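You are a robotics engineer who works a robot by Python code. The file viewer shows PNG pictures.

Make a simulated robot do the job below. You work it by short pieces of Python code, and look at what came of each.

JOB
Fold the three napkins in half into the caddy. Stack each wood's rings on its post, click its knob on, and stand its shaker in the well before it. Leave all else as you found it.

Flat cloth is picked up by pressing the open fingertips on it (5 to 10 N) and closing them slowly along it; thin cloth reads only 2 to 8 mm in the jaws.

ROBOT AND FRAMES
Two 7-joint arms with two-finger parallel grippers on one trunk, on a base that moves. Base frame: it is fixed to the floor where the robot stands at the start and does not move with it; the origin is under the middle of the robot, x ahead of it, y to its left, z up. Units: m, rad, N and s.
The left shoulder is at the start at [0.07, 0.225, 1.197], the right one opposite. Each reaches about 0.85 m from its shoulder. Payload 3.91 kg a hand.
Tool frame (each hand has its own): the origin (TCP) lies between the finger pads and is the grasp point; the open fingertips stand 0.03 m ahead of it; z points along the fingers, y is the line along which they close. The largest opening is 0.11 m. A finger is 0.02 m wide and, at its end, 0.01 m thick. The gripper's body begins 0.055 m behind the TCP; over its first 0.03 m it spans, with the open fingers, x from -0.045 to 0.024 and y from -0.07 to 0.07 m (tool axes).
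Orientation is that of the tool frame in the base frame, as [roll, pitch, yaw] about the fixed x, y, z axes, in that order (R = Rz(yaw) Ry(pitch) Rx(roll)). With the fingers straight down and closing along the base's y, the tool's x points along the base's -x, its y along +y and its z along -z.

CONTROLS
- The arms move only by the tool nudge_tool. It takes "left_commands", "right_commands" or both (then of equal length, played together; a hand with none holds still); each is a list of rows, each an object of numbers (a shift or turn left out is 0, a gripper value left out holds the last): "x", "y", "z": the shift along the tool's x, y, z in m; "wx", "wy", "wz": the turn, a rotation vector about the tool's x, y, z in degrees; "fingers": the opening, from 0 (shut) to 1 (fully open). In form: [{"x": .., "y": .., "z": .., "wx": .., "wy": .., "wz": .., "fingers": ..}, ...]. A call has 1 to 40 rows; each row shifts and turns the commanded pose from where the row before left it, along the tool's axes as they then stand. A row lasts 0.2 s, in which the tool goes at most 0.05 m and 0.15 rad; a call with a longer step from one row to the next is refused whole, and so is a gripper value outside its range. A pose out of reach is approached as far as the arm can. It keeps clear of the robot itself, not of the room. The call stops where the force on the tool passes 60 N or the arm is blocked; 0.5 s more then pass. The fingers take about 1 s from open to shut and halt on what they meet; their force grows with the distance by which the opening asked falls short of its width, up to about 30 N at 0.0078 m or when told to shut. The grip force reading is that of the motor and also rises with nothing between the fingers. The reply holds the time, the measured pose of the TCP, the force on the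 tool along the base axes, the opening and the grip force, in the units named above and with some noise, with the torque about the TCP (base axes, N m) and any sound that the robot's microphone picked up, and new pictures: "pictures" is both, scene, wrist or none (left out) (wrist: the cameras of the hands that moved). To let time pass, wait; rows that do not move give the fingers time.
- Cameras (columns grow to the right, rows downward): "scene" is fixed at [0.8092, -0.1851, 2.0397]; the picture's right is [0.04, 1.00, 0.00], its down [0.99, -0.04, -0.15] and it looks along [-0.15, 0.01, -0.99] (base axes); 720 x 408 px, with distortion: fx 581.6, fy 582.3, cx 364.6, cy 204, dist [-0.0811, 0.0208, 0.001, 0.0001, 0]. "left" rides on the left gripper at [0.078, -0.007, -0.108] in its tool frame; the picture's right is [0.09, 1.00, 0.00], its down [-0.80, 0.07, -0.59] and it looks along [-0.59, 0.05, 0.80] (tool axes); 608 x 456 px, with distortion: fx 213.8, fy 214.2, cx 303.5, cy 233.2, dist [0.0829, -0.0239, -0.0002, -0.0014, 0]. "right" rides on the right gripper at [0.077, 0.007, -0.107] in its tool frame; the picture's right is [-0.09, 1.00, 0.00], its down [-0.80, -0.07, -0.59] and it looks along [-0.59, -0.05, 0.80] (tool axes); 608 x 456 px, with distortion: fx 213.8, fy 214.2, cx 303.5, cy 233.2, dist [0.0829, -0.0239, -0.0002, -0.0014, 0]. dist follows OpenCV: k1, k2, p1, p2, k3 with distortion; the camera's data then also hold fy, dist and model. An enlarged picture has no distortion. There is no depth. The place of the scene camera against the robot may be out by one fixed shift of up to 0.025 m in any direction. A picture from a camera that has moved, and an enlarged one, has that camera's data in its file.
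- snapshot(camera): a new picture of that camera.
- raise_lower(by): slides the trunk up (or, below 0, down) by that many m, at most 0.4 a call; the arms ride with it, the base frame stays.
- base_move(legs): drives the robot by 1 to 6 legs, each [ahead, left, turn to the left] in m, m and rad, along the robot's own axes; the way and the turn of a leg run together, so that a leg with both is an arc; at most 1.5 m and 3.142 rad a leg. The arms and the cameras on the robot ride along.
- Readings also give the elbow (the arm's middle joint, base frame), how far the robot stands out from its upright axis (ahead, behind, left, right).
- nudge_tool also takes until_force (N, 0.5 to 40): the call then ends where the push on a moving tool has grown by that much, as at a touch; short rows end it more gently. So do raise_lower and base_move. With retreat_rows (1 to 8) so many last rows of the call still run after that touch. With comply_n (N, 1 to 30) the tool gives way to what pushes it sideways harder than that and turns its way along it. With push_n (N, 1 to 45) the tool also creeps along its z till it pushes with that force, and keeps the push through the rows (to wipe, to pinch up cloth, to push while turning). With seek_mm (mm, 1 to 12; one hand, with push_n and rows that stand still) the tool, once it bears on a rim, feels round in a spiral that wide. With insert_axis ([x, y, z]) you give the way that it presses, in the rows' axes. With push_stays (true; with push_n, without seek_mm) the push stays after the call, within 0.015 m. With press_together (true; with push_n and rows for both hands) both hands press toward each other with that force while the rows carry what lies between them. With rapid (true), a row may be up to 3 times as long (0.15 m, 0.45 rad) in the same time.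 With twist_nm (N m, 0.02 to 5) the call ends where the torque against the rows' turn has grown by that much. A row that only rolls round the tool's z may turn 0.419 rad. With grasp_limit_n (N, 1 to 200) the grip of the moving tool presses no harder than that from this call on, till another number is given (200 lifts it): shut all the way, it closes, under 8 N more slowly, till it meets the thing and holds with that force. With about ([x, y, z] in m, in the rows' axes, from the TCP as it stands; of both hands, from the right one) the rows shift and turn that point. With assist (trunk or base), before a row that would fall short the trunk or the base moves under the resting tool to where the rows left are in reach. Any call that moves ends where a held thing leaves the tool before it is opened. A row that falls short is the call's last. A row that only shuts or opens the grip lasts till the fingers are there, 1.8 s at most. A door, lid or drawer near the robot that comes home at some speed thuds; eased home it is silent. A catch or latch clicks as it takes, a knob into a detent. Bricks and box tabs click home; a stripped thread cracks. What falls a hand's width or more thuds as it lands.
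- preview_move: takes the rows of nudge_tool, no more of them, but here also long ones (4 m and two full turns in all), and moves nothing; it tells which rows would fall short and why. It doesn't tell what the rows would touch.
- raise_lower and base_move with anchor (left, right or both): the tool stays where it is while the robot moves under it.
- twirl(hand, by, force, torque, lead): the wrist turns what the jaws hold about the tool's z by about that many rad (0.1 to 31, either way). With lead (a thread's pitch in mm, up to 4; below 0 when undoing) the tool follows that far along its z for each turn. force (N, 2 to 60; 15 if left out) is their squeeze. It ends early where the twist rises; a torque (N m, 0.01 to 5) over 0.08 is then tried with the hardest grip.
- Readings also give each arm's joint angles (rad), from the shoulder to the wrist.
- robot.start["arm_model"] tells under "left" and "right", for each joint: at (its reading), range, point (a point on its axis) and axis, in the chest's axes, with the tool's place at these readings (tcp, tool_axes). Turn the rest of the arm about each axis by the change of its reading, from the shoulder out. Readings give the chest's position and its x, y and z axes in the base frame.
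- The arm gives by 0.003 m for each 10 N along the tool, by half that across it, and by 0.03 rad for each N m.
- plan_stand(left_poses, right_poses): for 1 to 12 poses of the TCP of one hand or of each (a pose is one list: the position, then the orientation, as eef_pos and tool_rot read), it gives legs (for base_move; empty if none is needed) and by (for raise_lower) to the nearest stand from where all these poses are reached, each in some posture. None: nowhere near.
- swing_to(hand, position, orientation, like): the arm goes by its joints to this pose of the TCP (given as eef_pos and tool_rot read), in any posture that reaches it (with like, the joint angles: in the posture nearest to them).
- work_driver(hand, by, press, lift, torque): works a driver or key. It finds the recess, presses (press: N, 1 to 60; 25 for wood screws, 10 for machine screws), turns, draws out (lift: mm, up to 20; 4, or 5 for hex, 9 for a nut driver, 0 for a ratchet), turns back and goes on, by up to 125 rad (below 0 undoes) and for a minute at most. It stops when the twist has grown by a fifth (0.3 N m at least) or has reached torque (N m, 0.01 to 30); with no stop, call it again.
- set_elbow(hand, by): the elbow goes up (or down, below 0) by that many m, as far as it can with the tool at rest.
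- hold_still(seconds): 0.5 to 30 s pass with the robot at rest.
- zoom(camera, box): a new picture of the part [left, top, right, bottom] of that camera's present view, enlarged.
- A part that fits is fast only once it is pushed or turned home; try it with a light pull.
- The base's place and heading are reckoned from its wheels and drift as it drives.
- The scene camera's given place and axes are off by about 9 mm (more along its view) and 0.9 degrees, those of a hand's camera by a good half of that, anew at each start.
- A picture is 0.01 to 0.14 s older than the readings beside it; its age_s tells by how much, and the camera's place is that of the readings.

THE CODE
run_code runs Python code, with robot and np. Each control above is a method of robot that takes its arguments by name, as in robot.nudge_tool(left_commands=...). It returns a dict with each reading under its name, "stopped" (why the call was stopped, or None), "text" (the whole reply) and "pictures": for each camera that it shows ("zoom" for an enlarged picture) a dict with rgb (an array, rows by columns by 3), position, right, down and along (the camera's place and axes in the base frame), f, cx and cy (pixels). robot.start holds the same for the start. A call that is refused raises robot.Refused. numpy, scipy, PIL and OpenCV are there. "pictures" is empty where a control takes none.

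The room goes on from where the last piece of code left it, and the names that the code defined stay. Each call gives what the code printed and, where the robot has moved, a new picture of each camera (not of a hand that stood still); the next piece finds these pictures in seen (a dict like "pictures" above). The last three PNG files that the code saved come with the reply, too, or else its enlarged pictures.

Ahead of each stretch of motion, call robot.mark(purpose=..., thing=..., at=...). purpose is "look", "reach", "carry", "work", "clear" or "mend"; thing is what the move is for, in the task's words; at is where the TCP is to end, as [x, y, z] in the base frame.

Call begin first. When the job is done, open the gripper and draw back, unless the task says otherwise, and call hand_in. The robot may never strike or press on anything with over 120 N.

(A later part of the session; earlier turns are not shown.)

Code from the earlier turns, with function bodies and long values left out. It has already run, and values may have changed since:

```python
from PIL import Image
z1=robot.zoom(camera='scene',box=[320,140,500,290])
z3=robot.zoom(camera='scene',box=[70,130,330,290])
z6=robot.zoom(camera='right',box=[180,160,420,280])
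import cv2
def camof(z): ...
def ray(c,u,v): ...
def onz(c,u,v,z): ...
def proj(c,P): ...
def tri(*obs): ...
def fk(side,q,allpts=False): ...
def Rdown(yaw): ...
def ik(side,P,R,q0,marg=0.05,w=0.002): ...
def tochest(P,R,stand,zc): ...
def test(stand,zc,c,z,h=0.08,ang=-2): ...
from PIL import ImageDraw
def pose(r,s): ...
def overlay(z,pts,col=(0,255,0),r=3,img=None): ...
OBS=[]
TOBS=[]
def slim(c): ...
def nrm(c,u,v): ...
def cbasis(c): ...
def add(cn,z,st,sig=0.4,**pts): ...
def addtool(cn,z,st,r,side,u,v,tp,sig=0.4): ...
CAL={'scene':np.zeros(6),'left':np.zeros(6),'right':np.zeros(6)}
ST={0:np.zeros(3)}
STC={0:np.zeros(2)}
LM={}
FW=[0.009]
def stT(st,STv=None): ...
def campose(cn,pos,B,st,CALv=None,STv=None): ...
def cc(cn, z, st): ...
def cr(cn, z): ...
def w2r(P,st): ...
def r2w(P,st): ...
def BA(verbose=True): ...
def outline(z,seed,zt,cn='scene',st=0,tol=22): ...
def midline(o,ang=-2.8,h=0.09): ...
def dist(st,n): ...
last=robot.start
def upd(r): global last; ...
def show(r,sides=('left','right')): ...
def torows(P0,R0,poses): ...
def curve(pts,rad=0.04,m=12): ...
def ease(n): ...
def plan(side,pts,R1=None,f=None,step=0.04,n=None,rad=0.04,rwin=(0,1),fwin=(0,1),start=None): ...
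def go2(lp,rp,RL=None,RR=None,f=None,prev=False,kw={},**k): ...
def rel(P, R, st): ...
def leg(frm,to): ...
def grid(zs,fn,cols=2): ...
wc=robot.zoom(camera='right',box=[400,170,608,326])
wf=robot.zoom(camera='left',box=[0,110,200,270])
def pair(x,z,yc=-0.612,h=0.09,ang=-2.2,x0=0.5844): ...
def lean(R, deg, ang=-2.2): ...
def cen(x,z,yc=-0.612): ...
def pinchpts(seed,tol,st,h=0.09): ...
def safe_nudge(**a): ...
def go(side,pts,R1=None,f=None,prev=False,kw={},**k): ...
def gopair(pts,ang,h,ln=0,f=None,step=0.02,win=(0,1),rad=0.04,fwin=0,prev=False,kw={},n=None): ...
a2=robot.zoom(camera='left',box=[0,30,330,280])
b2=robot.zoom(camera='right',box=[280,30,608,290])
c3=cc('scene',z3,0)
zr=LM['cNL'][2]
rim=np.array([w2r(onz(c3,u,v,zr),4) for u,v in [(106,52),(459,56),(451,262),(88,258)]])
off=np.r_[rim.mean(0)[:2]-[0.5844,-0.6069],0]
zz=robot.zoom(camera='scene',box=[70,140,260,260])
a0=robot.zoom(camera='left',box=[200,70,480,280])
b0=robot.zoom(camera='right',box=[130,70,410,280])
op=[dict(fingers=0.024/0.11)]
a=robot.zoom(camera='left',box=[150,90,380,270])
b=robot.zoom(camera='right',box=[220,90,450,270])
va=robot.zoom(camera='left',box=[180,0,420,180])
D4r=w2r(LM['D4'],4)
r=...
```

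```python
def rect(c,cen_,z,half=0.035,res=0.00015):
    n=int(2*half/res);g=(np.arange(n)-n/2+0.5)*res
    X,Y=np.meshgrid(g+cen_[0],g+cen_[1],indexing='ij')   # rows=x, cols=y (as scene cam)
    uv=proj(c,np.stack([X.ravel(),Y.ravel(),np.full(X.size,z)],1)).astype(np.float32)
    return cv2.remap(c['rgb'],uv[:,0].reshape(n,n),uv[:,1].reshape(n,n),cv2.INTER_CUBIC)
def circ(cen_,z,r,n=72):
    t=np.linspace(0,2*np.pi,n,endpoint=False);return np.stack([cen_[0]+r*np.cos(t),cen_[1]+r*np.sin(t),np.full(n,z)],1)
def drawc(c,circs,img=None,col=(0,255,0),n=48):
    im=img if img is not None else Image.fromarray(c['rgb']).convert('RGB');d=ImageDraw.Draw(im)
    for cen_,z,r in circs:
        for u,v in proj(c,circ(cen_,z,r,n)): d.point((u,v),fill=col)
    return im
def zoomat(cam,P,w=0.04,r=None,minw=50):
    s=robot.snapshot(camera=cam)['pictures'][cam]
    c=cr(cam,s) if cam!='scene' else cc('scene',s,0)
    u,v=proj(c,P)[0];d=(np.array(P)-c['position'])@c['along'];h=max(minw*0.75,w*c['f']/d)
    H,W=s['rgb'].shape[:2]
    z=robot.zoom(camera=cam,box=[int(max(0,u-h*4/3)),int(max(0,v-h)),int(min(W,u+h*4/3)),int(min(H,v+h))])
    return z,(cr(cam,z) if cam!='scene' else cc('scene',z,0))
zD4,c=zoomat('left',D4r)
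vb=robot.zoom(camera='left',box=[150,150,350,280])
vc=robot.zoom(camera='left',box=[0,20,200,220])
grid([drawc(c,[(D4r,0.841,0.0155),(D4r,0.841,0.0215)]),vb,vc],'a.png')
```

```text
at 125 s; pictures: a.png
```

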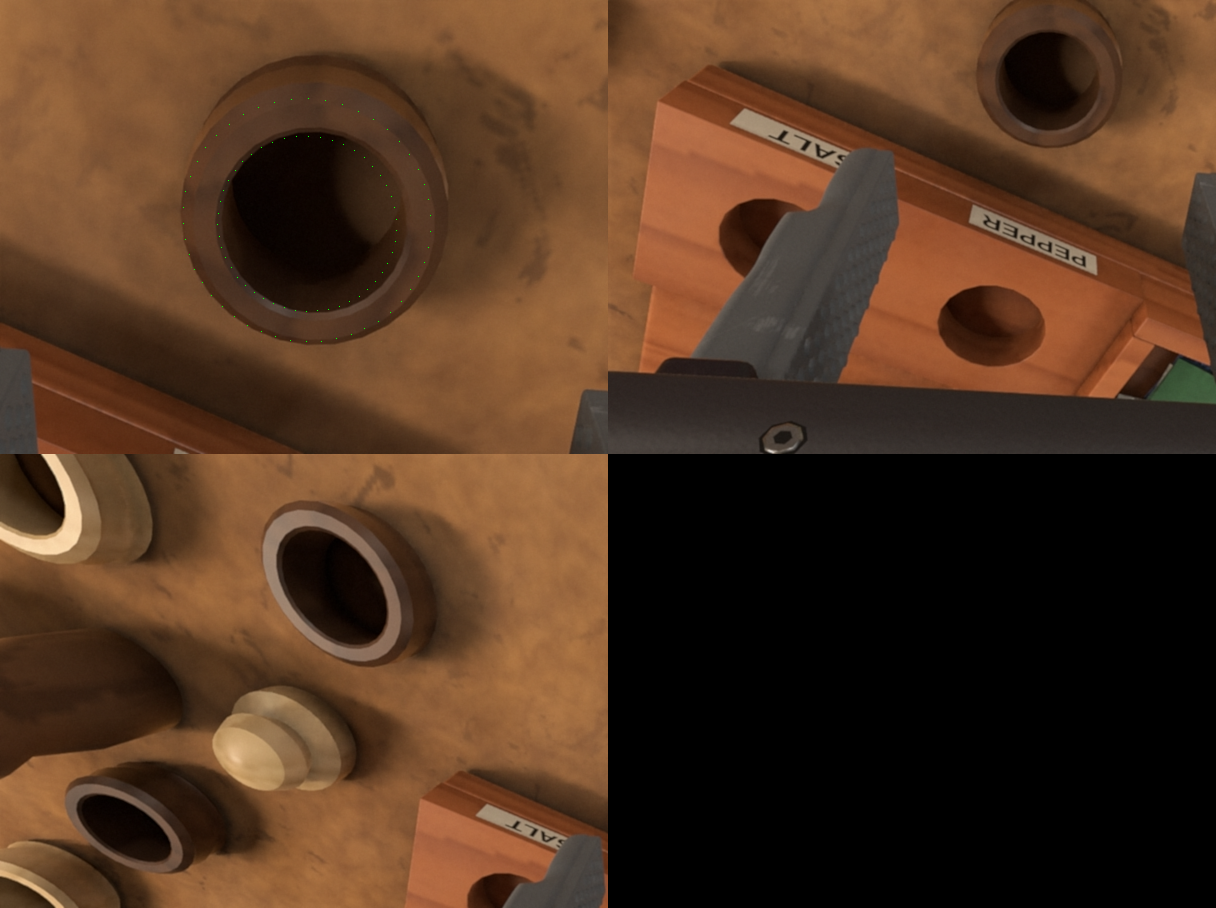

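```python
ST[5]=ST[4].copy();STC[5]=np.array(last['robot x, y, heading'][:2])
add('left',va,5,0.5,cNL=(162,234),cINL=(192,269))
add('left',zD4,5,0.3,D4=(312,220));add('left',vb,5,0.6,wD=(383,325));add('left',vc,5,0.8,D3=(333,133),D2=(125,372))
BA(False);print(ST[5]);print({k:w2r(LM[k],5) for k in('pD','pL','wD','wL','D4','D3')})
def postc(P,r=0.0135,zt=0.933,zb=0.838): return [(P,zt,r),(P,zb,r),(P,0.948,0.002),(P,zt,0.0045)]
ims=[]
for cn,z,st in (('left',va,5),('right',wc,2),('left',wf,2),('right',z6,0)):
    c=cc(cn,z,st);ims.append(drawc(c,postc(LM['pD'])+postc(LM['pL'])+[(LM['wD'],0.856,0.02)]))
grid(ims,'a.png')
```

```text
rms 0.7456109516110317 fw 0.009334665621014097
  big ('tool', 12) [-2.6 -2.7]
[-0.0006  0.0002  0.0101]
{'pD': array([ 0.5481, -0.4094,  0.9475]), 'pL': array([ 0.5518, -0.3296,  0.9476]), 'wD': array([ 0.6499, -0.413 ,  0.8558]), 'wL': array([ 0.6531, -0.333 ,  0.856 ]), 'D4': array([ 0.741 , -0.3972,  0.841 ]), 'D3': array([ 0.7493, -0.2534,  0.8409])}
at 125 s; pictures: a.png
```

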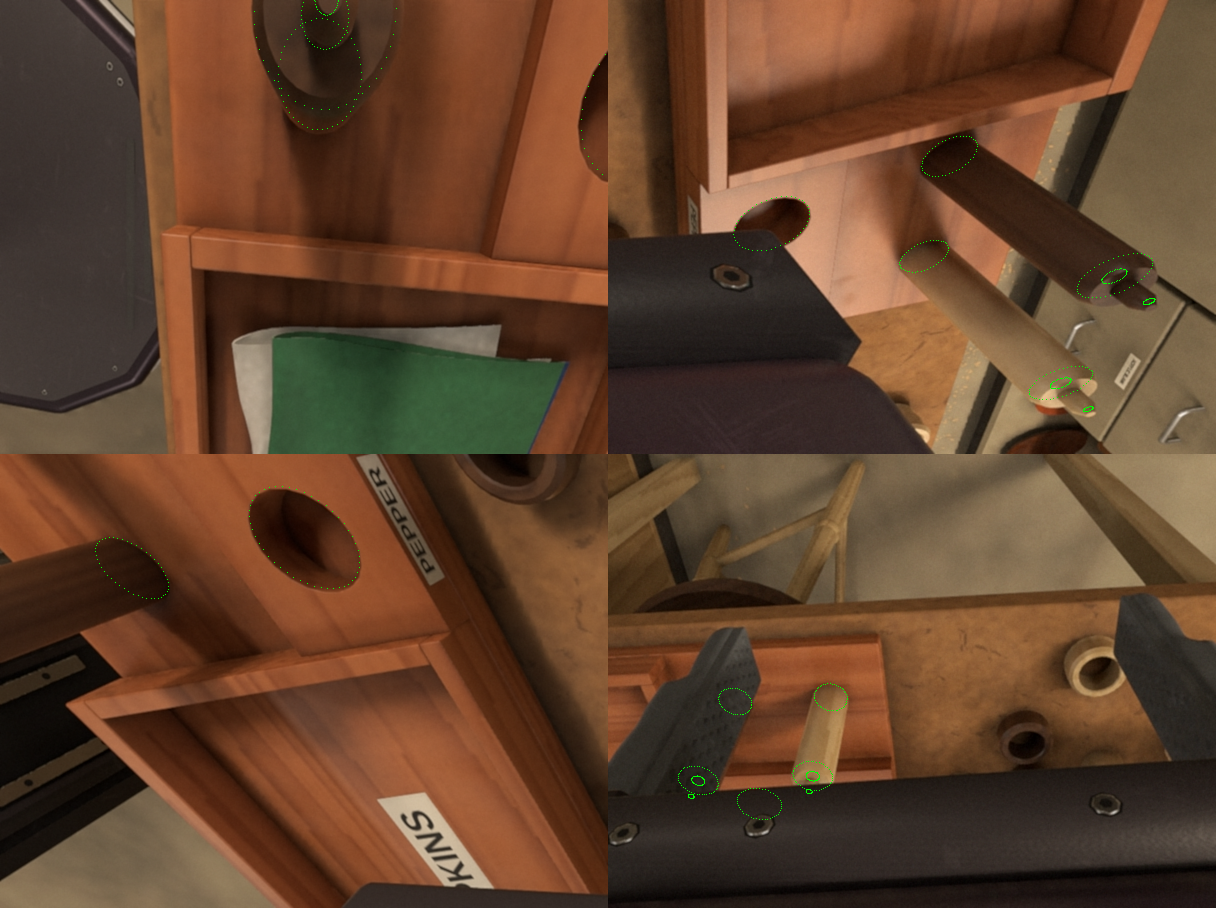

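```python
from scipy.ndimage import map_coordinates
def fitc(c,P,z,rs,srch=0.003,res=0.00015,mask=None,dr=0.0008):
    half=max(rs)+srch+0.003
    im=rect(c,P,z,half,res).astype(np.float32).mean(2);im=np.log(cv2.GaussianBlur(im,(0,0),1.5)+12)
    gy,gx=np.gradient(im);n=im.shape[0];t=np.linspace(0,2*np.pi,120,endpoint=False)
    if mask is not None:t=t[mask(t)]
    ct,st_=np.cos(t),np.sin(t);best=(-1,)
    def sc(dx,dy):
        tot=0;rr=[]
        for r0_ in rs:
            R=np.arange(r0_-dr,r0_+dr+1e-9,res)[:,None]
            a=(dx+R*ct)/res+n/2-.5;b=(dy+R*st_)/res+n/2-.5
            g=np.abs(map_coordinates(gy,[a,b],order=1)*ct+map_coordinates(gx,[a,b],order=1)*st_)
            v=np.sqrt(g).mean(1);tot+=v.max();rr.append(float(R[v.argmax(),0]))
        return tot,rr
    g=np.arange(-srch,srch+1e-9,0.0003)
    for dx in g:
        for dy in g:
            s_,rr=sc(dx,dy)
            if s_>best[0]:best=(s_,dx,dy,rr)
    _,x0,y0,_=best
    for dx in x0+np.arange(-3,4)*0.0001:
        for dy in y0+np.arange(-3,4)*0.0001:
            s_,rr=sc(dx,dy)
            if s_>best[0]:best=(s_,dx,dy,rr)
    return np.array([P[0]+best[1],P[1]+best[2],z]),best[3]
c=cr('left',zD4);Pd,rr=fitc(c,w2r(LM['D4'],5),0.841,[0.0158]);print(Pd,rr)
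im0=drawc(c,[(Pd,0.841,rr[0]),(Pd,0.841,0.0212)])
robot.mark(purpose='reach',thing='dark ring',at=[Pd[0],Pd[1],0.855])
r=go('left',[[Pd[0],Pd[1],0.90],[Pd[0],Pd[1],0.855]],Rdown(20),0.064,step=0.025,rad=0.01)
r=upd(robot.nudge_tool(left_commands=[dict(fingers=0.0)]));show(r,('left',))
zg,c=zoomat('left',Pd,0.035);Pg,rr=fitc(c,Pd,0.841,[0.0158]);print(Pg,rr,Pg-pose(last,'left')[0])
grid([im0,drawc(c,[(Pg,0.841,rr[0]),(Pg,0.841,0.0212)])],'a.png')
```

```text
[ 0.7405 -0.3979  0.841 ] [0.015900000000000004]
t 126.5 stopped None base [0.1467, -0.4925, -0.155] chest [0.1516, -0.4927, 1.201]
  left [0.7407, -0.3979, 0.8543] [3.14, -0.004, 0.347] F [-1.9, -0.8, 0.6] open 0.0643 grip 0.0 q [1.763, 0.415, -2.21, 1.306, -1.063, 0.304, -0.154]
t 127.8 stopped None base [0.1467, -0.4925, -0.155] chest [0.1515, -0.4927, 1.201]
  left [0.7406, -0.398, 0.855] [-3.142, -0.002, 0.353] F [-1.8, -0.4, -0.1] open 0.0 grip 22.1 q [1.763, 0.415, -2.206, 1.304, -1.068, 0.307, -0.15]
[ 0.7432 -0.3997  0.841 ] [0.015750000000000007] [ 0.0026 -0.0017 -0.014 ]
at 128 s; pictures: scene, left, a.png
```

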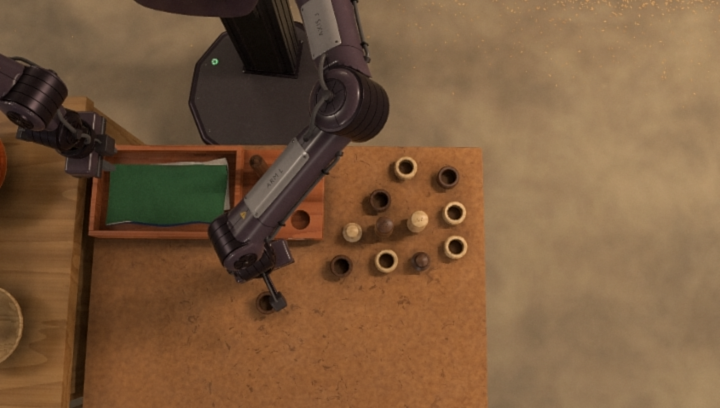

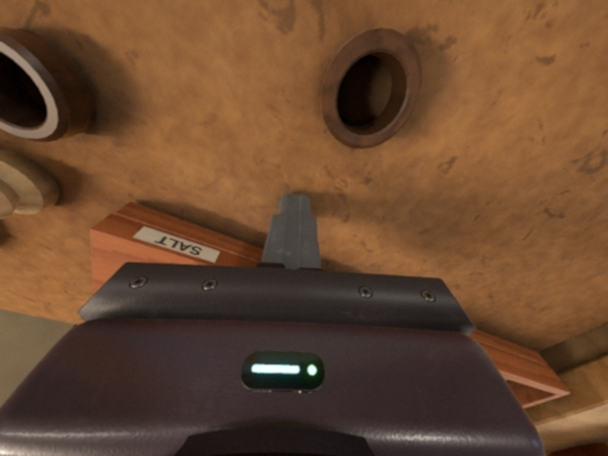

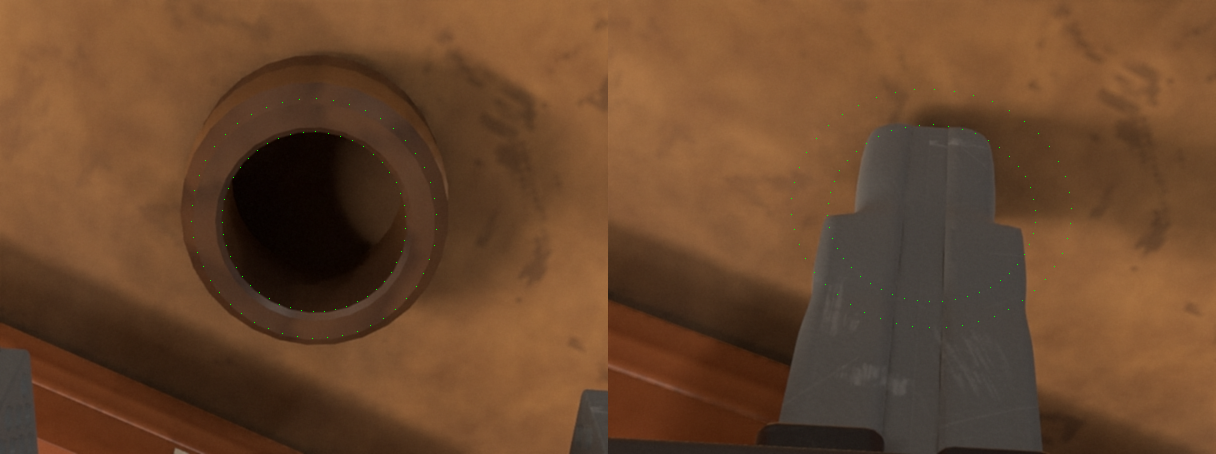

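```python
print(last['text'])
c=cr('left',seen['left']);P0_=onz(c,372,90,0.841);print(P0_)
zg,c=zoomat('left',P0_,0.045);Pd,rr=fitc(c,P0_,0.841,[0.0158]);print(Pd,rr)
zs,cs_=zoomat('scene',r2w(Pd,5),0.04,minw=30)
drawc(c,[(Pd,0.841,rr[0]),(Pd,0.841,0.0212),(Pd,0.831,0.0235),(Pd,0.82,0.0158)]).save('a.png')
drawc(cs_,[(r2w(Pd,5),0.841,rr[0]),(r2w(Pd,5),0.831,0.0235)]).save('b.png')
```

```text
time: 127.8
left_eef_pos: [0.7406, -0.398, 0.855]
left_tool_rot: [-3.142, -0.002, 0.353]
left_wrist_force: [-1.8, -0.4, -0.1]
left_mean force: [-1.67, -0.63, 0.06]
left_torque: [-0.02, -0.19, 0.09]
left_opening: 0.0
left_gripper_force: 22.1
left_joint angles: [1.763, 0.415, -2.206, 1.304, -1.068, 0.307, -0.15]
left_elbow: [0.541, -0.219, 1.243]
right_eef_pos: [0.5353, -0.6902, 0.9752]
right_tool_rot: [-3.138, -0.003, -1.616]
right_wrist_force: [-0.1, -0.1, -0.5]
right_mean force: [-0.15, -0.09, -0.53]
right_torque: [0.15, -0.03, 0.17]
right_opening: 0.024
right_gripper_force: 0.1
right_joint angles: [2.11, 0.628, -2.056, 2.072, -1.234, 0.297, 1.279]
right_elbow: [0.375, -0.919, 1.323]
left joints allow a turn about the tool's z of: [2.967, -3.316]
trunk travel left (down, up): [-0.695, 0.245]
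robot x, y, heading: [0.1467, -0.4925, -0.155]
stands out: [0.66, 0.26, 0.41, 0.46]
chest position: [0.1515, -0.4927, 1.201]
chest axes: [[0.9879, -0.1551, -0.0046], [0.1551, 0.9879, 0.0], [0.0046, -0.0007, 1.0]]
[ 0.8203 -0.4048  0.841 ]
[ 0.8177 -0.4061  0.841 ] [0.015750000000000007]
at 128 s; pictures: a.png, b.png
```

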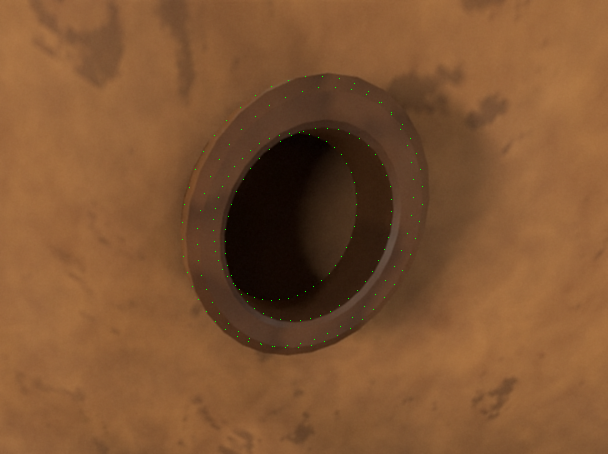

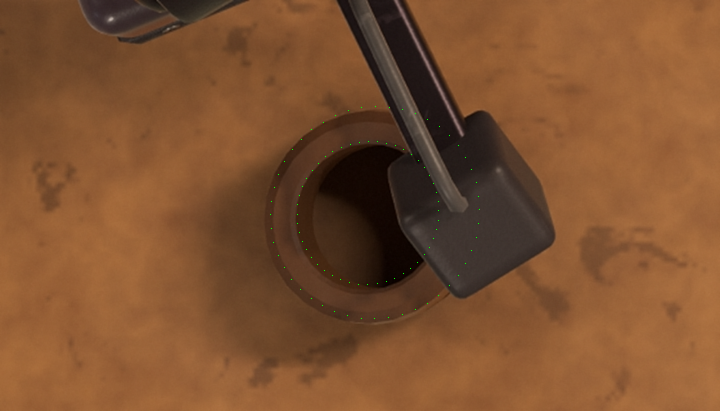

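```python
Pd=np.array([0.818,-0.4058,0.841])
robot.mark(purpose='mend',thing='dark ring',at=[Pd[0],Pd[1],0.8525])
r=go('left',[[0.755,-0.40,0.895],[Pd[0],Pd[1],0.895],[Pd[0],Pd[1],0.8525]],Rdown(20),0.064,step=0.018,rad=0.02)
zg,c=zoomat('left',Pd,0.045);Pg,rr=fitc(c,Pd,0.841,[0.0158]);print(Pg,rr,Pg-pose(last,'left')[0])
im0=drawc(c,[(Pg,0.841,rr[0]),(Pg,0.841,0.0212),(Pg,0.82,0.0158)])
r=upd(robot.nudge_tool(left_commands=[dict(fingers=0.054/0.11),dict(fingers=0.049/0.11),dict(fingers=0.045/0.11)],grasp_limit_n=12));show(r,('left',))
zg,c=zoomat('left',Pd,0.045);Pg,rr=fitc(c,Pd,0.841,[0.0158]);print(Pg,rr,Pg-pose(last,'left')[0])
grid([im0,drawc(c,[(Pg,0.841,rr[0]),(Pg,0.841,0.0212),(Pg,0.82,0.0158)])],'a.png')
```

```text
t 130.8 stopped None base [0.1467, -0.4925, -0.155] chest [0.1518, -0.493, 1.2009]
  left [0.8184, -0.4055, 0.852] [3.14, -0.002, 0.353] F [-1.1, -1.2, 0.7] open 0.0638 grip 0.1 q [1.609, 0.152, -2.217, 0.682, -1.155, 0.506, -0.433]
[ 0.8182 -0.4066  0.841 ] [0.015900000000000004] [-0.0002 -0.0011 -0.011 ]
t 132.9 stopped None base [0.1467, -0.4925, -0.155] chest [0.1518, -0.493, 1.2009]
  left [0.8182, -0.4057, 0.8525] [3.14, -0.005, 0.353] F [-2.1, -1.3, -0.4] open 0.0475 grip 8.2 q [1.611, 0.159, -2.211, 0.696, -1.154, 0.494, -0.429]
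[ 0.818  -0.4072  0.841 ] [0.015900000000000004] [-0.0002 -0.0015 -0.0115]
at 133 s; pictures: scene, left, a.png
```

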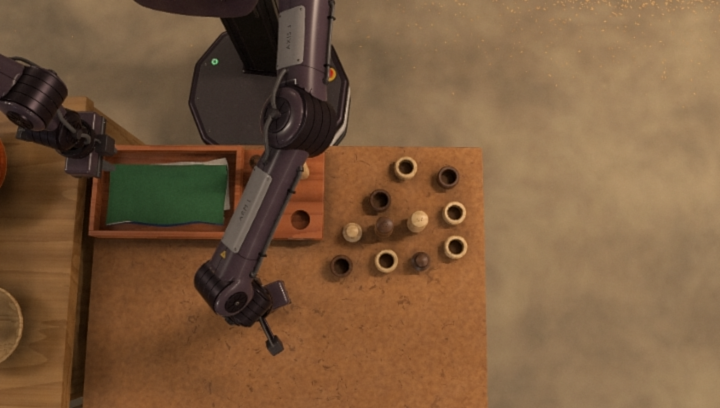

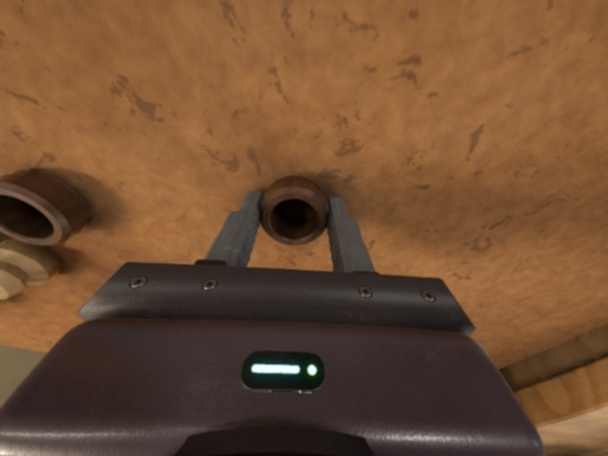

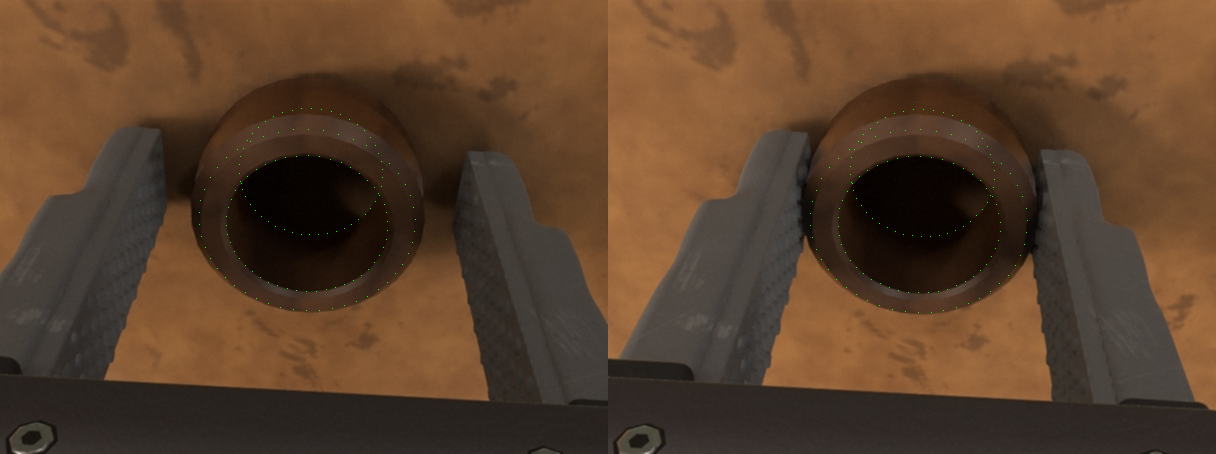

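```python
P,R=pose(last,'left');o=last['left_opening']/2
tp=np.array([[x*FW[0],y*o,0.03] for y in (-1,1) for x in (1,-1)])
print(proj(c,P+tp@R.T),'seen',[(200,133),(195,225),(434,150),(428,243)])
print('ring in tool',R.T@(Pg-P))
zt=robot.zoom(camera='left',box=[245,172,345,247]);c2=cr('left',zt)
overlay(c2,P+tp@R.T).save('a.png')
print(CAL)
```

```text
[[195.76   131.1656]
 [199.4172 208.0392]
 [423.7157 147.3577]
 [411.7911 222.0621]] seen [(200, 133), (195, 225), (434, 150), (428, 243)]
ring in tool [-0.0008  0.0013  0.0115]
{'scene': array([-0.0215,  0.0059,  0.0089,  0.0062,  0.002 , -0.0172]), 'left': array([ 0.0079, -0.0013,  0.0008, -0.006 , -0.0063,  0.007 ]), 'right': array([-0.003 ,  0.0025, -0.0119, -0.0006, -0.0019,  0.0009])}
at 133 s; pictures: a.png
```

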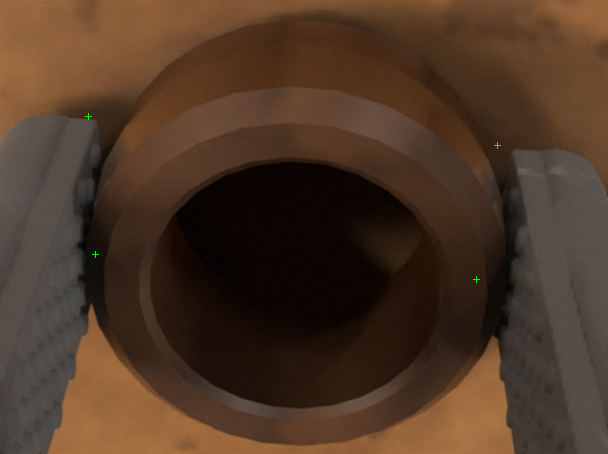

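```python
pD=w2r(LM['pD'],5);pL=w2r(LM['pL'],5)
inhand=np.array([-0.0008,0.0008,0.0])
Ry=Rdown(20);T=pD-Ry@inhand
robot.mark(purpose='carry',thing='dark ring',at=[T[0],T[1],0.897])
r=go('left',[[0.80,-0.406,0.93],[0.66,-0.408,1.005],[T[0],T[1],1.005],[T[0],T[1],0.975]],Ry,step=0.035,rad=[0.05,0.05,0.018])
zt=robot.zoom(camera='left',box=[245,172,345,247]);c2=cr('left',zt)
P,R=pose(last,'left');top=P+R@(inhand+[0,0,0.0115]);Pg,rr=fitc(c2,top,top[2],[0.0158]);print(Pg,rr,R.T@(Pg-P),'post',pD)
drawc(c2,[(Pg,Pg[2],rr[0]),(pD,0.9475,0.002),(pD,0.935,0.0045),(pD,0.935,0.012)]).save('a.png')
Image.fromarray(np.clip((c2['rgb']/255.)**0.55*300,0,255).astype(np.uint8)).save('b.png')
```

```text
t 136.7 stopped None base [0.1467, -0.4925, -0.155] chest [0.1507, -0.4925, 1.1998]
  left [0.5495, -0.4068, 0.9748] [-3.138, 0.004, 0.342] F [-1.9, -0.3, -1.1] open 0.0475 grip 8.1 q [2.19, 0.675, -2.117, 2.194, -1.189, 0.307, 0.372]
[ 0.5491 -0.4083  0.9633] [0.01605000000000001] [-0.0009  0.0013  0.0115] post [ 0.5481 -0.4094  0.9475]
at 137 s; pictures: scene, left, a.png, b.png
```

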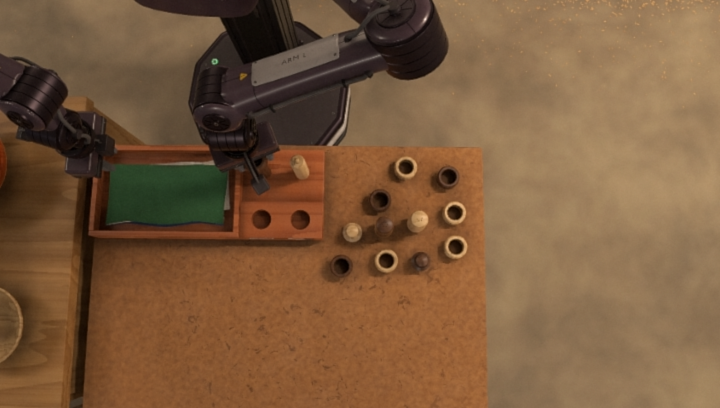

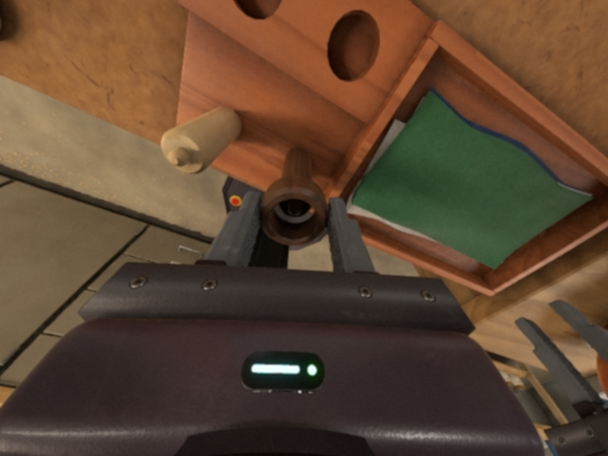

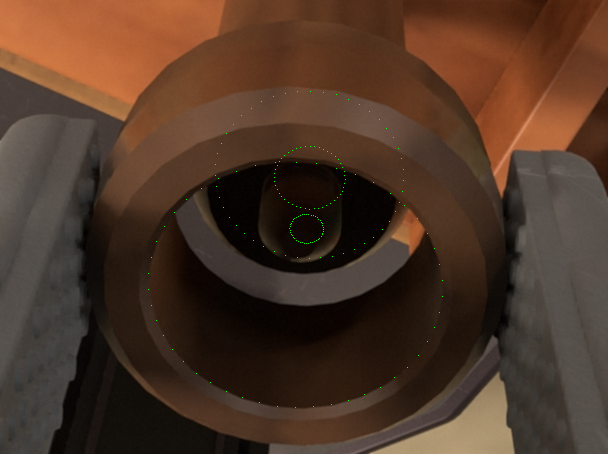

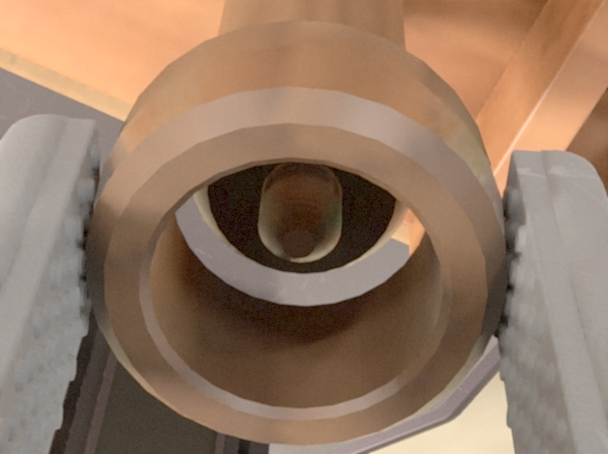

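```python
print(onz(c2,298,245,0.9475))
zl,c3_=zoomat('left',pL,0.02,minw=50)
drawc(c3_,[(pL,0.9475,0.002),(pL,0.935,0.0045),(pL,0.935,0.012)]).save('a.png')
zw=robot.zoom(camera='left',box=[290,0,470,135]);c4_=cr('left',zw)
drawc(c4_,[(w2r(LM['wD'],5),0.856,0.02)]).save('b.png')
print(tri((cr('left',zt),298,245),(cr('left',va),330,0)))
Image.fromarray(np.clip((camof(va)['rgb'][:150,230:430]/255.)**0.6*300,0,255).astype(np.uint8)).resize((800,600),Image.BICUBIC).save('c.png')
```

```text
[ 0.5456 -0.4094  0.9475]
(array([ 0.5482, -0.4093,  0.951 ]), array([0.0009, 0.0009]))
at 137 s; pictures: a.png, b.png, c.png
```

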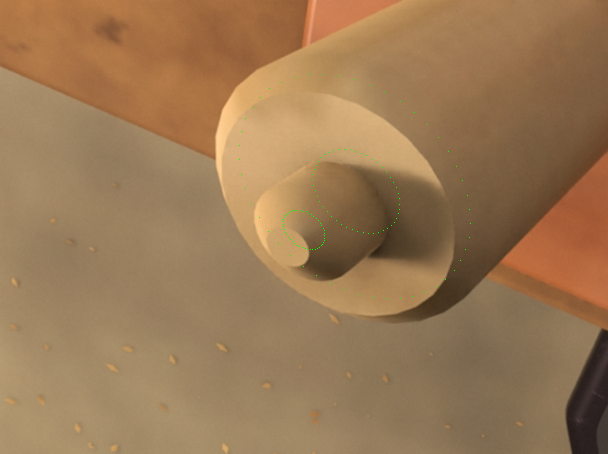

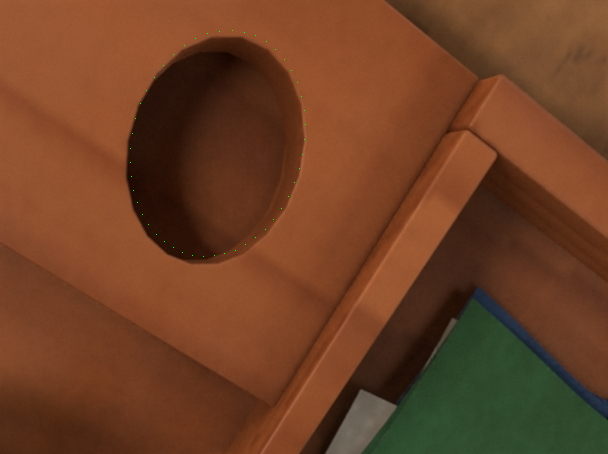

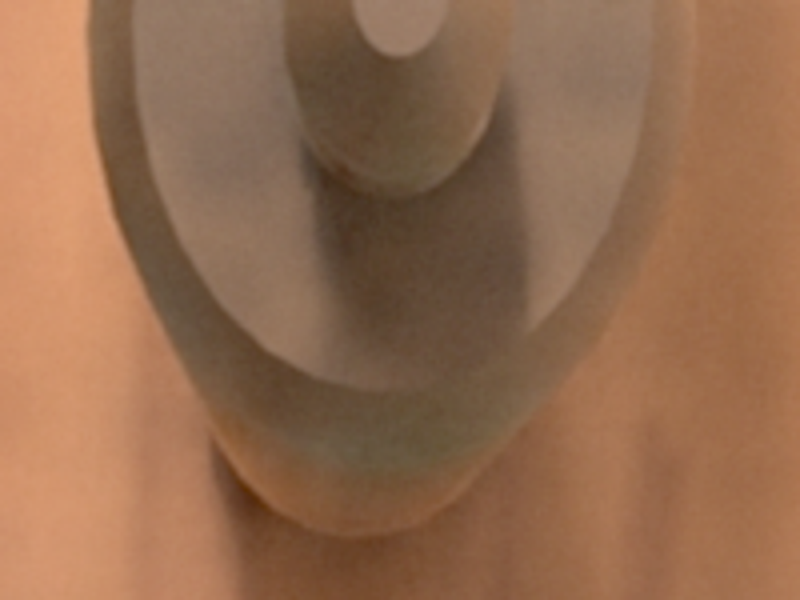

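```python
OBS[:]=[(o[:6]+(1.5,) if o[5] in('pD','pL') else o) for o in OBS]
add('left',zt,5,0.2,pD=(298,245));add('left',zl,5,0.2,pL=(287,246));add('left',va,5,0.4,pD=(330,-1))
Pw,rr=fitc(c4_,w2r(LM['wD'],5),0.856,[0.02]);print(Pw,rr);u,v=proj(c4_,Pw)[0];add('left',zw,5,0.3,wD=(u,v))
rr_=last
addtool('left',zt,5,rr_,'left',97,120,[1,-.0245,.03],0.3);addtool('left',zt,5,rr_,'left',513,151,[1,.0245,.03],0.3)
BA(False);print(ST[5],CAL['left']);print({k:w2r(LM[k],5) for k in('pD','pL','wD','wL','D3')})
c2=cr('left',zt);Pg,rr=fitc(c2,top,top[2],[0.0158]);print('ring',Pg,R.T@(Pg-P),'stud',onz(c2,298,245,LM['pD'][2]))
```

```text
[ 0.6486 -0.4131  0.856 ] [0.020250000000000008]
rms 0.8643508678905586 fw 0.009295725686726902
  big ('tool', 0) [4.4 3. ]
  big ('tool', 1) [3.4 1.1]
  big ('tool', 2) [0.2 3.3]
  big ('tool', 13) [-5.3 -0.7]
  big ('tool', 14) [-3.2 -0.9]
[ 0.0007 -0.0013  0.0122] [ 0.0072 -0.0017  0.0002 -0.0075 -0.0042  0.0063]
{'pD': array([ 0.5474, -0.4089,  0.9487]), 'pL': array([ 0.5501, -0.328 ,  0.9486]), 'wD': array([ 0.649 , -0.4126,  0.8554]), 'wL': array([ 0.6524, -0.3326,  0.8556]), 'D3': array([ 0.7491, -0.2529,  0.841 ])}
ring [ 0.5492 -0.4077  0.9633] [-0.0006  0.0008  0.0115] stud [ 0.5464 -0.4086  0.9487]
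at 137 s; pictures: none, as the robot has not moved
```

```python
TOBS[:]=[t for i,t in enumerate(TOBS) if i>3]
BA(False);print(ST[5],CAL['left']);print({k:w2r(LM[k],5) for k in('pD','pL')})
c2=cr('left',zt);Pg,rr=fitc(c2,top,top[2],[0.0158]);sd=onz(c2,298,245,LM['pD'][2]);print('ring',Pg,R.T@(Pg-P),'stud',sd)
T=P+np.r_[(sd-Pg)[:2]*0.9,0];print(T)
robot.mark(purpose='carry',thing='dark ring',at=[T[0],T[1],0.899])
rows=plan('left',[[T[0],T[1],0.972],[T[0],T[1],0.899]],Rdown(20),step=0.006,rad=0.002)
r=safe_nudge(left_commands=rows,until_force=7);show(r,('left',))
```

```text
rms 0.6975859553560297 fw 0.009597272746431651
  big ('tool', 7) [4.  0.7]
[ 0.0012 -0.0029  0.0139] [ 0.0064 -0.0025 -0.0007 -0.0099 -0.0024  0.0065]
{'pD': array([ 0.5471, -0.4081,  0.9483]), 'pL': array([ 0.5502, -0.327 ,  0.9482])}
ring [ 0.5495 -0.407   0.9633] [-0.0001  0.0002  0.0115] stud [ 0.5464 -0.408   0.9483]
[ 0.5468 -0.4077  0.9748]
t 140.7 stopped None base [0.1467, -0.4925, -0.155] chest [0.1507, -0.4924, 1.1994]
  left [0.5467, -0.4075, 0.8997] [-3.142, -0.002, 0.351] F [-1.4, -2.0, -0.1] open 0.0475 grip 8.5 q [2.019, 0.627, -2.21, 2.155, -1.077, 0.103, 0.375]
at 141 s; pictures: scene, left
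```

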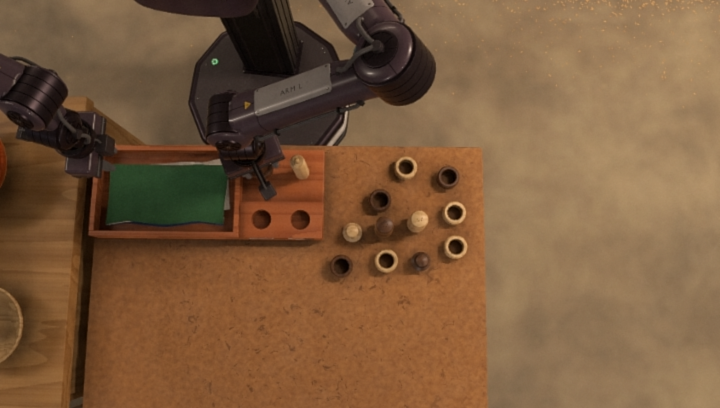

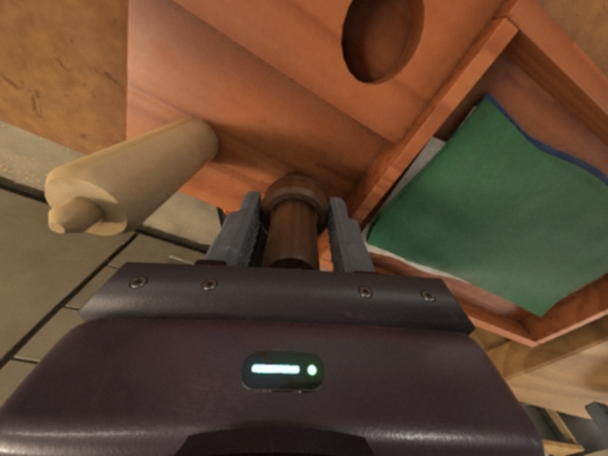

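```python
zl2,c3_=zoomat('left',pL+[0,0,-0.005],0.022,minw=50);Image.fromarray(c3_['rgb']).save('a.png')
c1=cc('scene',z1,0)
KN={'kL':onz(c1,202,251,0.84),'kD':onz(c1,389,331,0.835)}
OBJ={n:(LM[n][:2],0.0245) for n in('D1','D2','D3','L1','L2','L3','L4')}
OBJ.update(kL=(KN['kL'][:2],0.0205),kD=(KN['kD'][:2],0.0205),shL=(LM['shL'][:2],0.019),shD=(LM['shD'][:2],0.019))
def clear(name,yaw,o=0.062,gone=()):
    a=np.radians(yaw);ex=np.array([np.cos(a),np.sin(a)]);ey=np.array([np.sin(a),-np.cos(a)]);m=1
    for n,(p,r_) in OBJ.items():
        if n==name or n in gone: continue
        d=p-OBJ[name][0];x,y=abs(d@ex),abs(d@ey)
        dx=max(0,x-0.012);dy=max(0,y-(o/2+0.016),o/2-y);m=min(m,np.hypot(dx,dy)-r_)
    return m
gone=[]
for n in ('D3','D2','D1','L1','L4','L2','L3','kD','kL','shD','shL'):
    print(n,OBJ[n][0],{y:int(1000*clear(n,y,0.062 if n[0] in 'DL' else 0.052,gone)) for y in range(-30,121,10)});gone.append(n)
```

```text
D3 [ 0.747  -0.2468] {-30: 25, -20: 20, -10: 19, 0: 20, 10: 20, 20: 18, 30: 17, 40: 10, 50: 6, 60: 5, 70: 6, 80: 5, 90: 5, 100: 9, 110: 15, 120: 23}
D2 [ 0.6114 -0.1643] {-30: 17, -20: 21, -10: 23, 0: 27, 10: 25, 20: 19, 30: 15, 40: 15, 50: 11, 60: 3, 70: -3, 80: -7, 90: -6, 100: -6, 110: -7, 120: -3}
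D1 [ 0.5654 -0.0196] {-30: 19, -20: 20, -10: 20, 0: 19, 10: 20, 20: 25, 30: 31, 40: 27, 50: 19, 60: 12, 70: 6, 80: 3, 90: 4, 100: 4, 110: 3, 120: 5}
L1 [ 0.5428 -0.1091] {-30: 66, -20: 67, -10: 71, 0: 76, 10: 82, 20: 82, 30: 76, 40: 72, 50: 65, 60: 59, 70: 54, 80: 52, 90: 52, 100: 53, 110: 51, 120: 52}
L4 [ 0.7382 -0.1552] {-30: 7, -20: 3, -10: 3, 0: 4, 10: 3, 20: 3, 30: 8, 40: 15, 50: 14, 60: 7, 70: 1, 80: 0, 90: 1, 100: 0, 110: 0, 120: 3}
L2 [ 0.6415 -0.0107] {-30: 25, -20: 19, -10: 15, 0: 13, 10: 14, 20: 14, 30: 13, 40: 16, 50: 8, 60: 2, 70: -1, 80: -1, 90: 0, 100: -2, 110: -1, 120: 3}
L3 [ 0.712  -0.0117] {-30: 27, -20: 19, -10: 12, 0: 8, 10: 8, 20: 9, 30: 8, 40: 8, 50: 11, 60: 17, 70: 25, 80: 33, 90: 39, 100: 39, 110: 32, 120: 28}
kD [ 0.7397 -0.0833] {-30: 34, -20: 39, -10: 42, 0: 46, 10: 50, 20: 45, 30: 40, 40: 33, 50: 27, 60: 21, 70: 17, 80: 16, 90: 18, 100: 18, 110: 16, 120: 18}
kL [ 0.6769 -0.2227] {-30: 8, -20: 3, -10: 1, 0: 2, 10: 3, 20: 1, 30: 3, 40: 7, 50: 14, 60: 21, 70: 27, 80: 31, 90: 36, 100: 36, 110: 32, 120: 27}
shD [ 0.6711 -0.1587] {-30: 15, -20: 9, -10: 7, 0: 8, 10: 8, 20: 7, 30: 7, 40: 11, 50: 16, 60: 23, 70: 30, 80: 35, 90: 40, 100: 43, 110: 38, 120: 34}
shL [ 0.6606 -0.0896] {-30: 1000, -20: 1000, -10: 1000, 0: 1000, 10: 1000, 20: 1000, 30: 1000, 40: 1000, 50: 1000, 60: 1000, 70: 1000, 80: 1000, 90: 1000, 100: 1000, 110: 1000, 120: 1000}
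at 141 s; pictures: a.png
```

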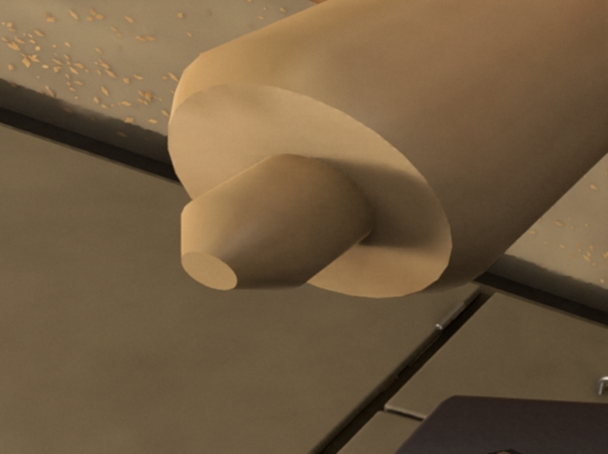

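```python
add('left',zl2,5,0.2,pL=(209,271));BA(False)
pD=w2r(LM['pD'],5);pL=w2r(LM['pL'],5);print(pD,pL,ST[5])
def release(thing,o=0.058):
    robot.mark(purpose='clear',thing=thing,at=(pose(last,'left')[0]*[1,1,0]+[0,0,0.99]).tolist())
    return upd(robot.nudge_tool(left_commands=[dict(fingers=o/0.11)]))
def fetch(P,yaw,thing,zg=0.8525,o=0.062,zup=1.0,zover=0.955):
    P0,_=pose(last,'left')
    robot.mark(purpose='reach',thing=thing,at=[float(P[0]),float(P[1]),zg])
    d=np.array(P[:2])-P0[:2];u=d/np.linalg.norm(d);mid=P0[:2]+u*min(0.12,0.6*np.linalg.norm(d))
    pts=[[P0[0],P0[1],zup+0.008],[mid[0],mid[1],zup+0.008],[P[0],P[1],zover+0.03],[P[0],P[1],zg+0.012]]
    C,s=curve([P0]+pts,[0.025,0.04,0.04]);t0=(zup-P0[2])/s[-1]
    rows=plan('left',pts,Rdown(yaw),o,step=0.035,rad=[0.025,0.04,0.04],rwin=(min(t0,0.4),0.8),fwin=(t0,1))
    rows+=[dict(z=0.008),dict(z=0.004)]
    r=safe_nudge(left_commands=rows);show(r,('left',))
def seering(Pguess=None):
    P,R=pose(last,'left');zt=robot.zoom(camera='left',box=[245,172,345,247]);c=cr('left',zt)
    top=P+R@[0,0,0.0115] if Pguess is None else Pguess
    Pg,rr=fitc(c,top,top[2],[0.0158],srch=0.004)
    return R.T@(Pg-P),drawc(c,[(Pg,Pg[2],rr[0]),(Pg,Pg[2],0.0212)]),rr
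def gripring():
    r=upd(robot.nudge_tool(left_commands=[dict(fingers=0.051/0.11),dict(fingers=0.0445/0.11)],grasp_limit_n=12));show(r,('left',))
    P,R=pose(last,'left');return seering(np.r_[P[:2],0.841])
release('dark ring')
im0=robot.zoom(camera='left',box=[225,130,365,270])
P=w2r(LM['D3'],5);fetch(P,20,'dark ring')
ih,im1,rr=seering(np.r_[last['left_eef_pos'][:2],0.841]);print('before grip',ih,rr)
if abs(ih[0])<0.003 and abs(ih[1])<0.004:
    ih,im2,rr=gripring();print('in hand',ih,rr)
grid([im0,im1,im2],'a.png')
```

```text
rms 0.6980132878625939 fw 0.009595091017858446
  big ('tool', 7) [3.9 0.7]
[ 0.5472 -0.4082  0.9488] [ 0.5505 -0.327   0.949 ] [ 0.0012 -0.0028  0.0138]
t 145.5 stopped None base [0.1467, -0.4925, -0.155] chest [0.1514, -0.4918, 1.2001]
  left [0.7491, -0.252, 0.8515] [3.138, -0.002, 0.351] F [-0.9, -1.0, 0.8] open 0.0625 grip 0.1 q [1.738, 0.747, -2.159, 1.306, -1.133, 0.236, -0.487]
before grip [ 0.0005 -0.0003  0.0105] [0.01605000000000001]
t 147.1 stopped None base [0.1467, -0.4925, -0.155] chest [0.1515, -0.4919, 1.2001]
  left [0.7486, -0.2519, 0.8519] [3.138, 0.004, 0.353] F [-2.3, -2.1, -0.7] open 0.0475 grip 9.3 q [1.738, 0.747, -2.159, 1.306, -1.136, 0.241, -0.489]
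in hand [0.0009 0.0004 0.0109] [0.01605000000000001]
at 147 s; pictures: scene, left, a.png
```

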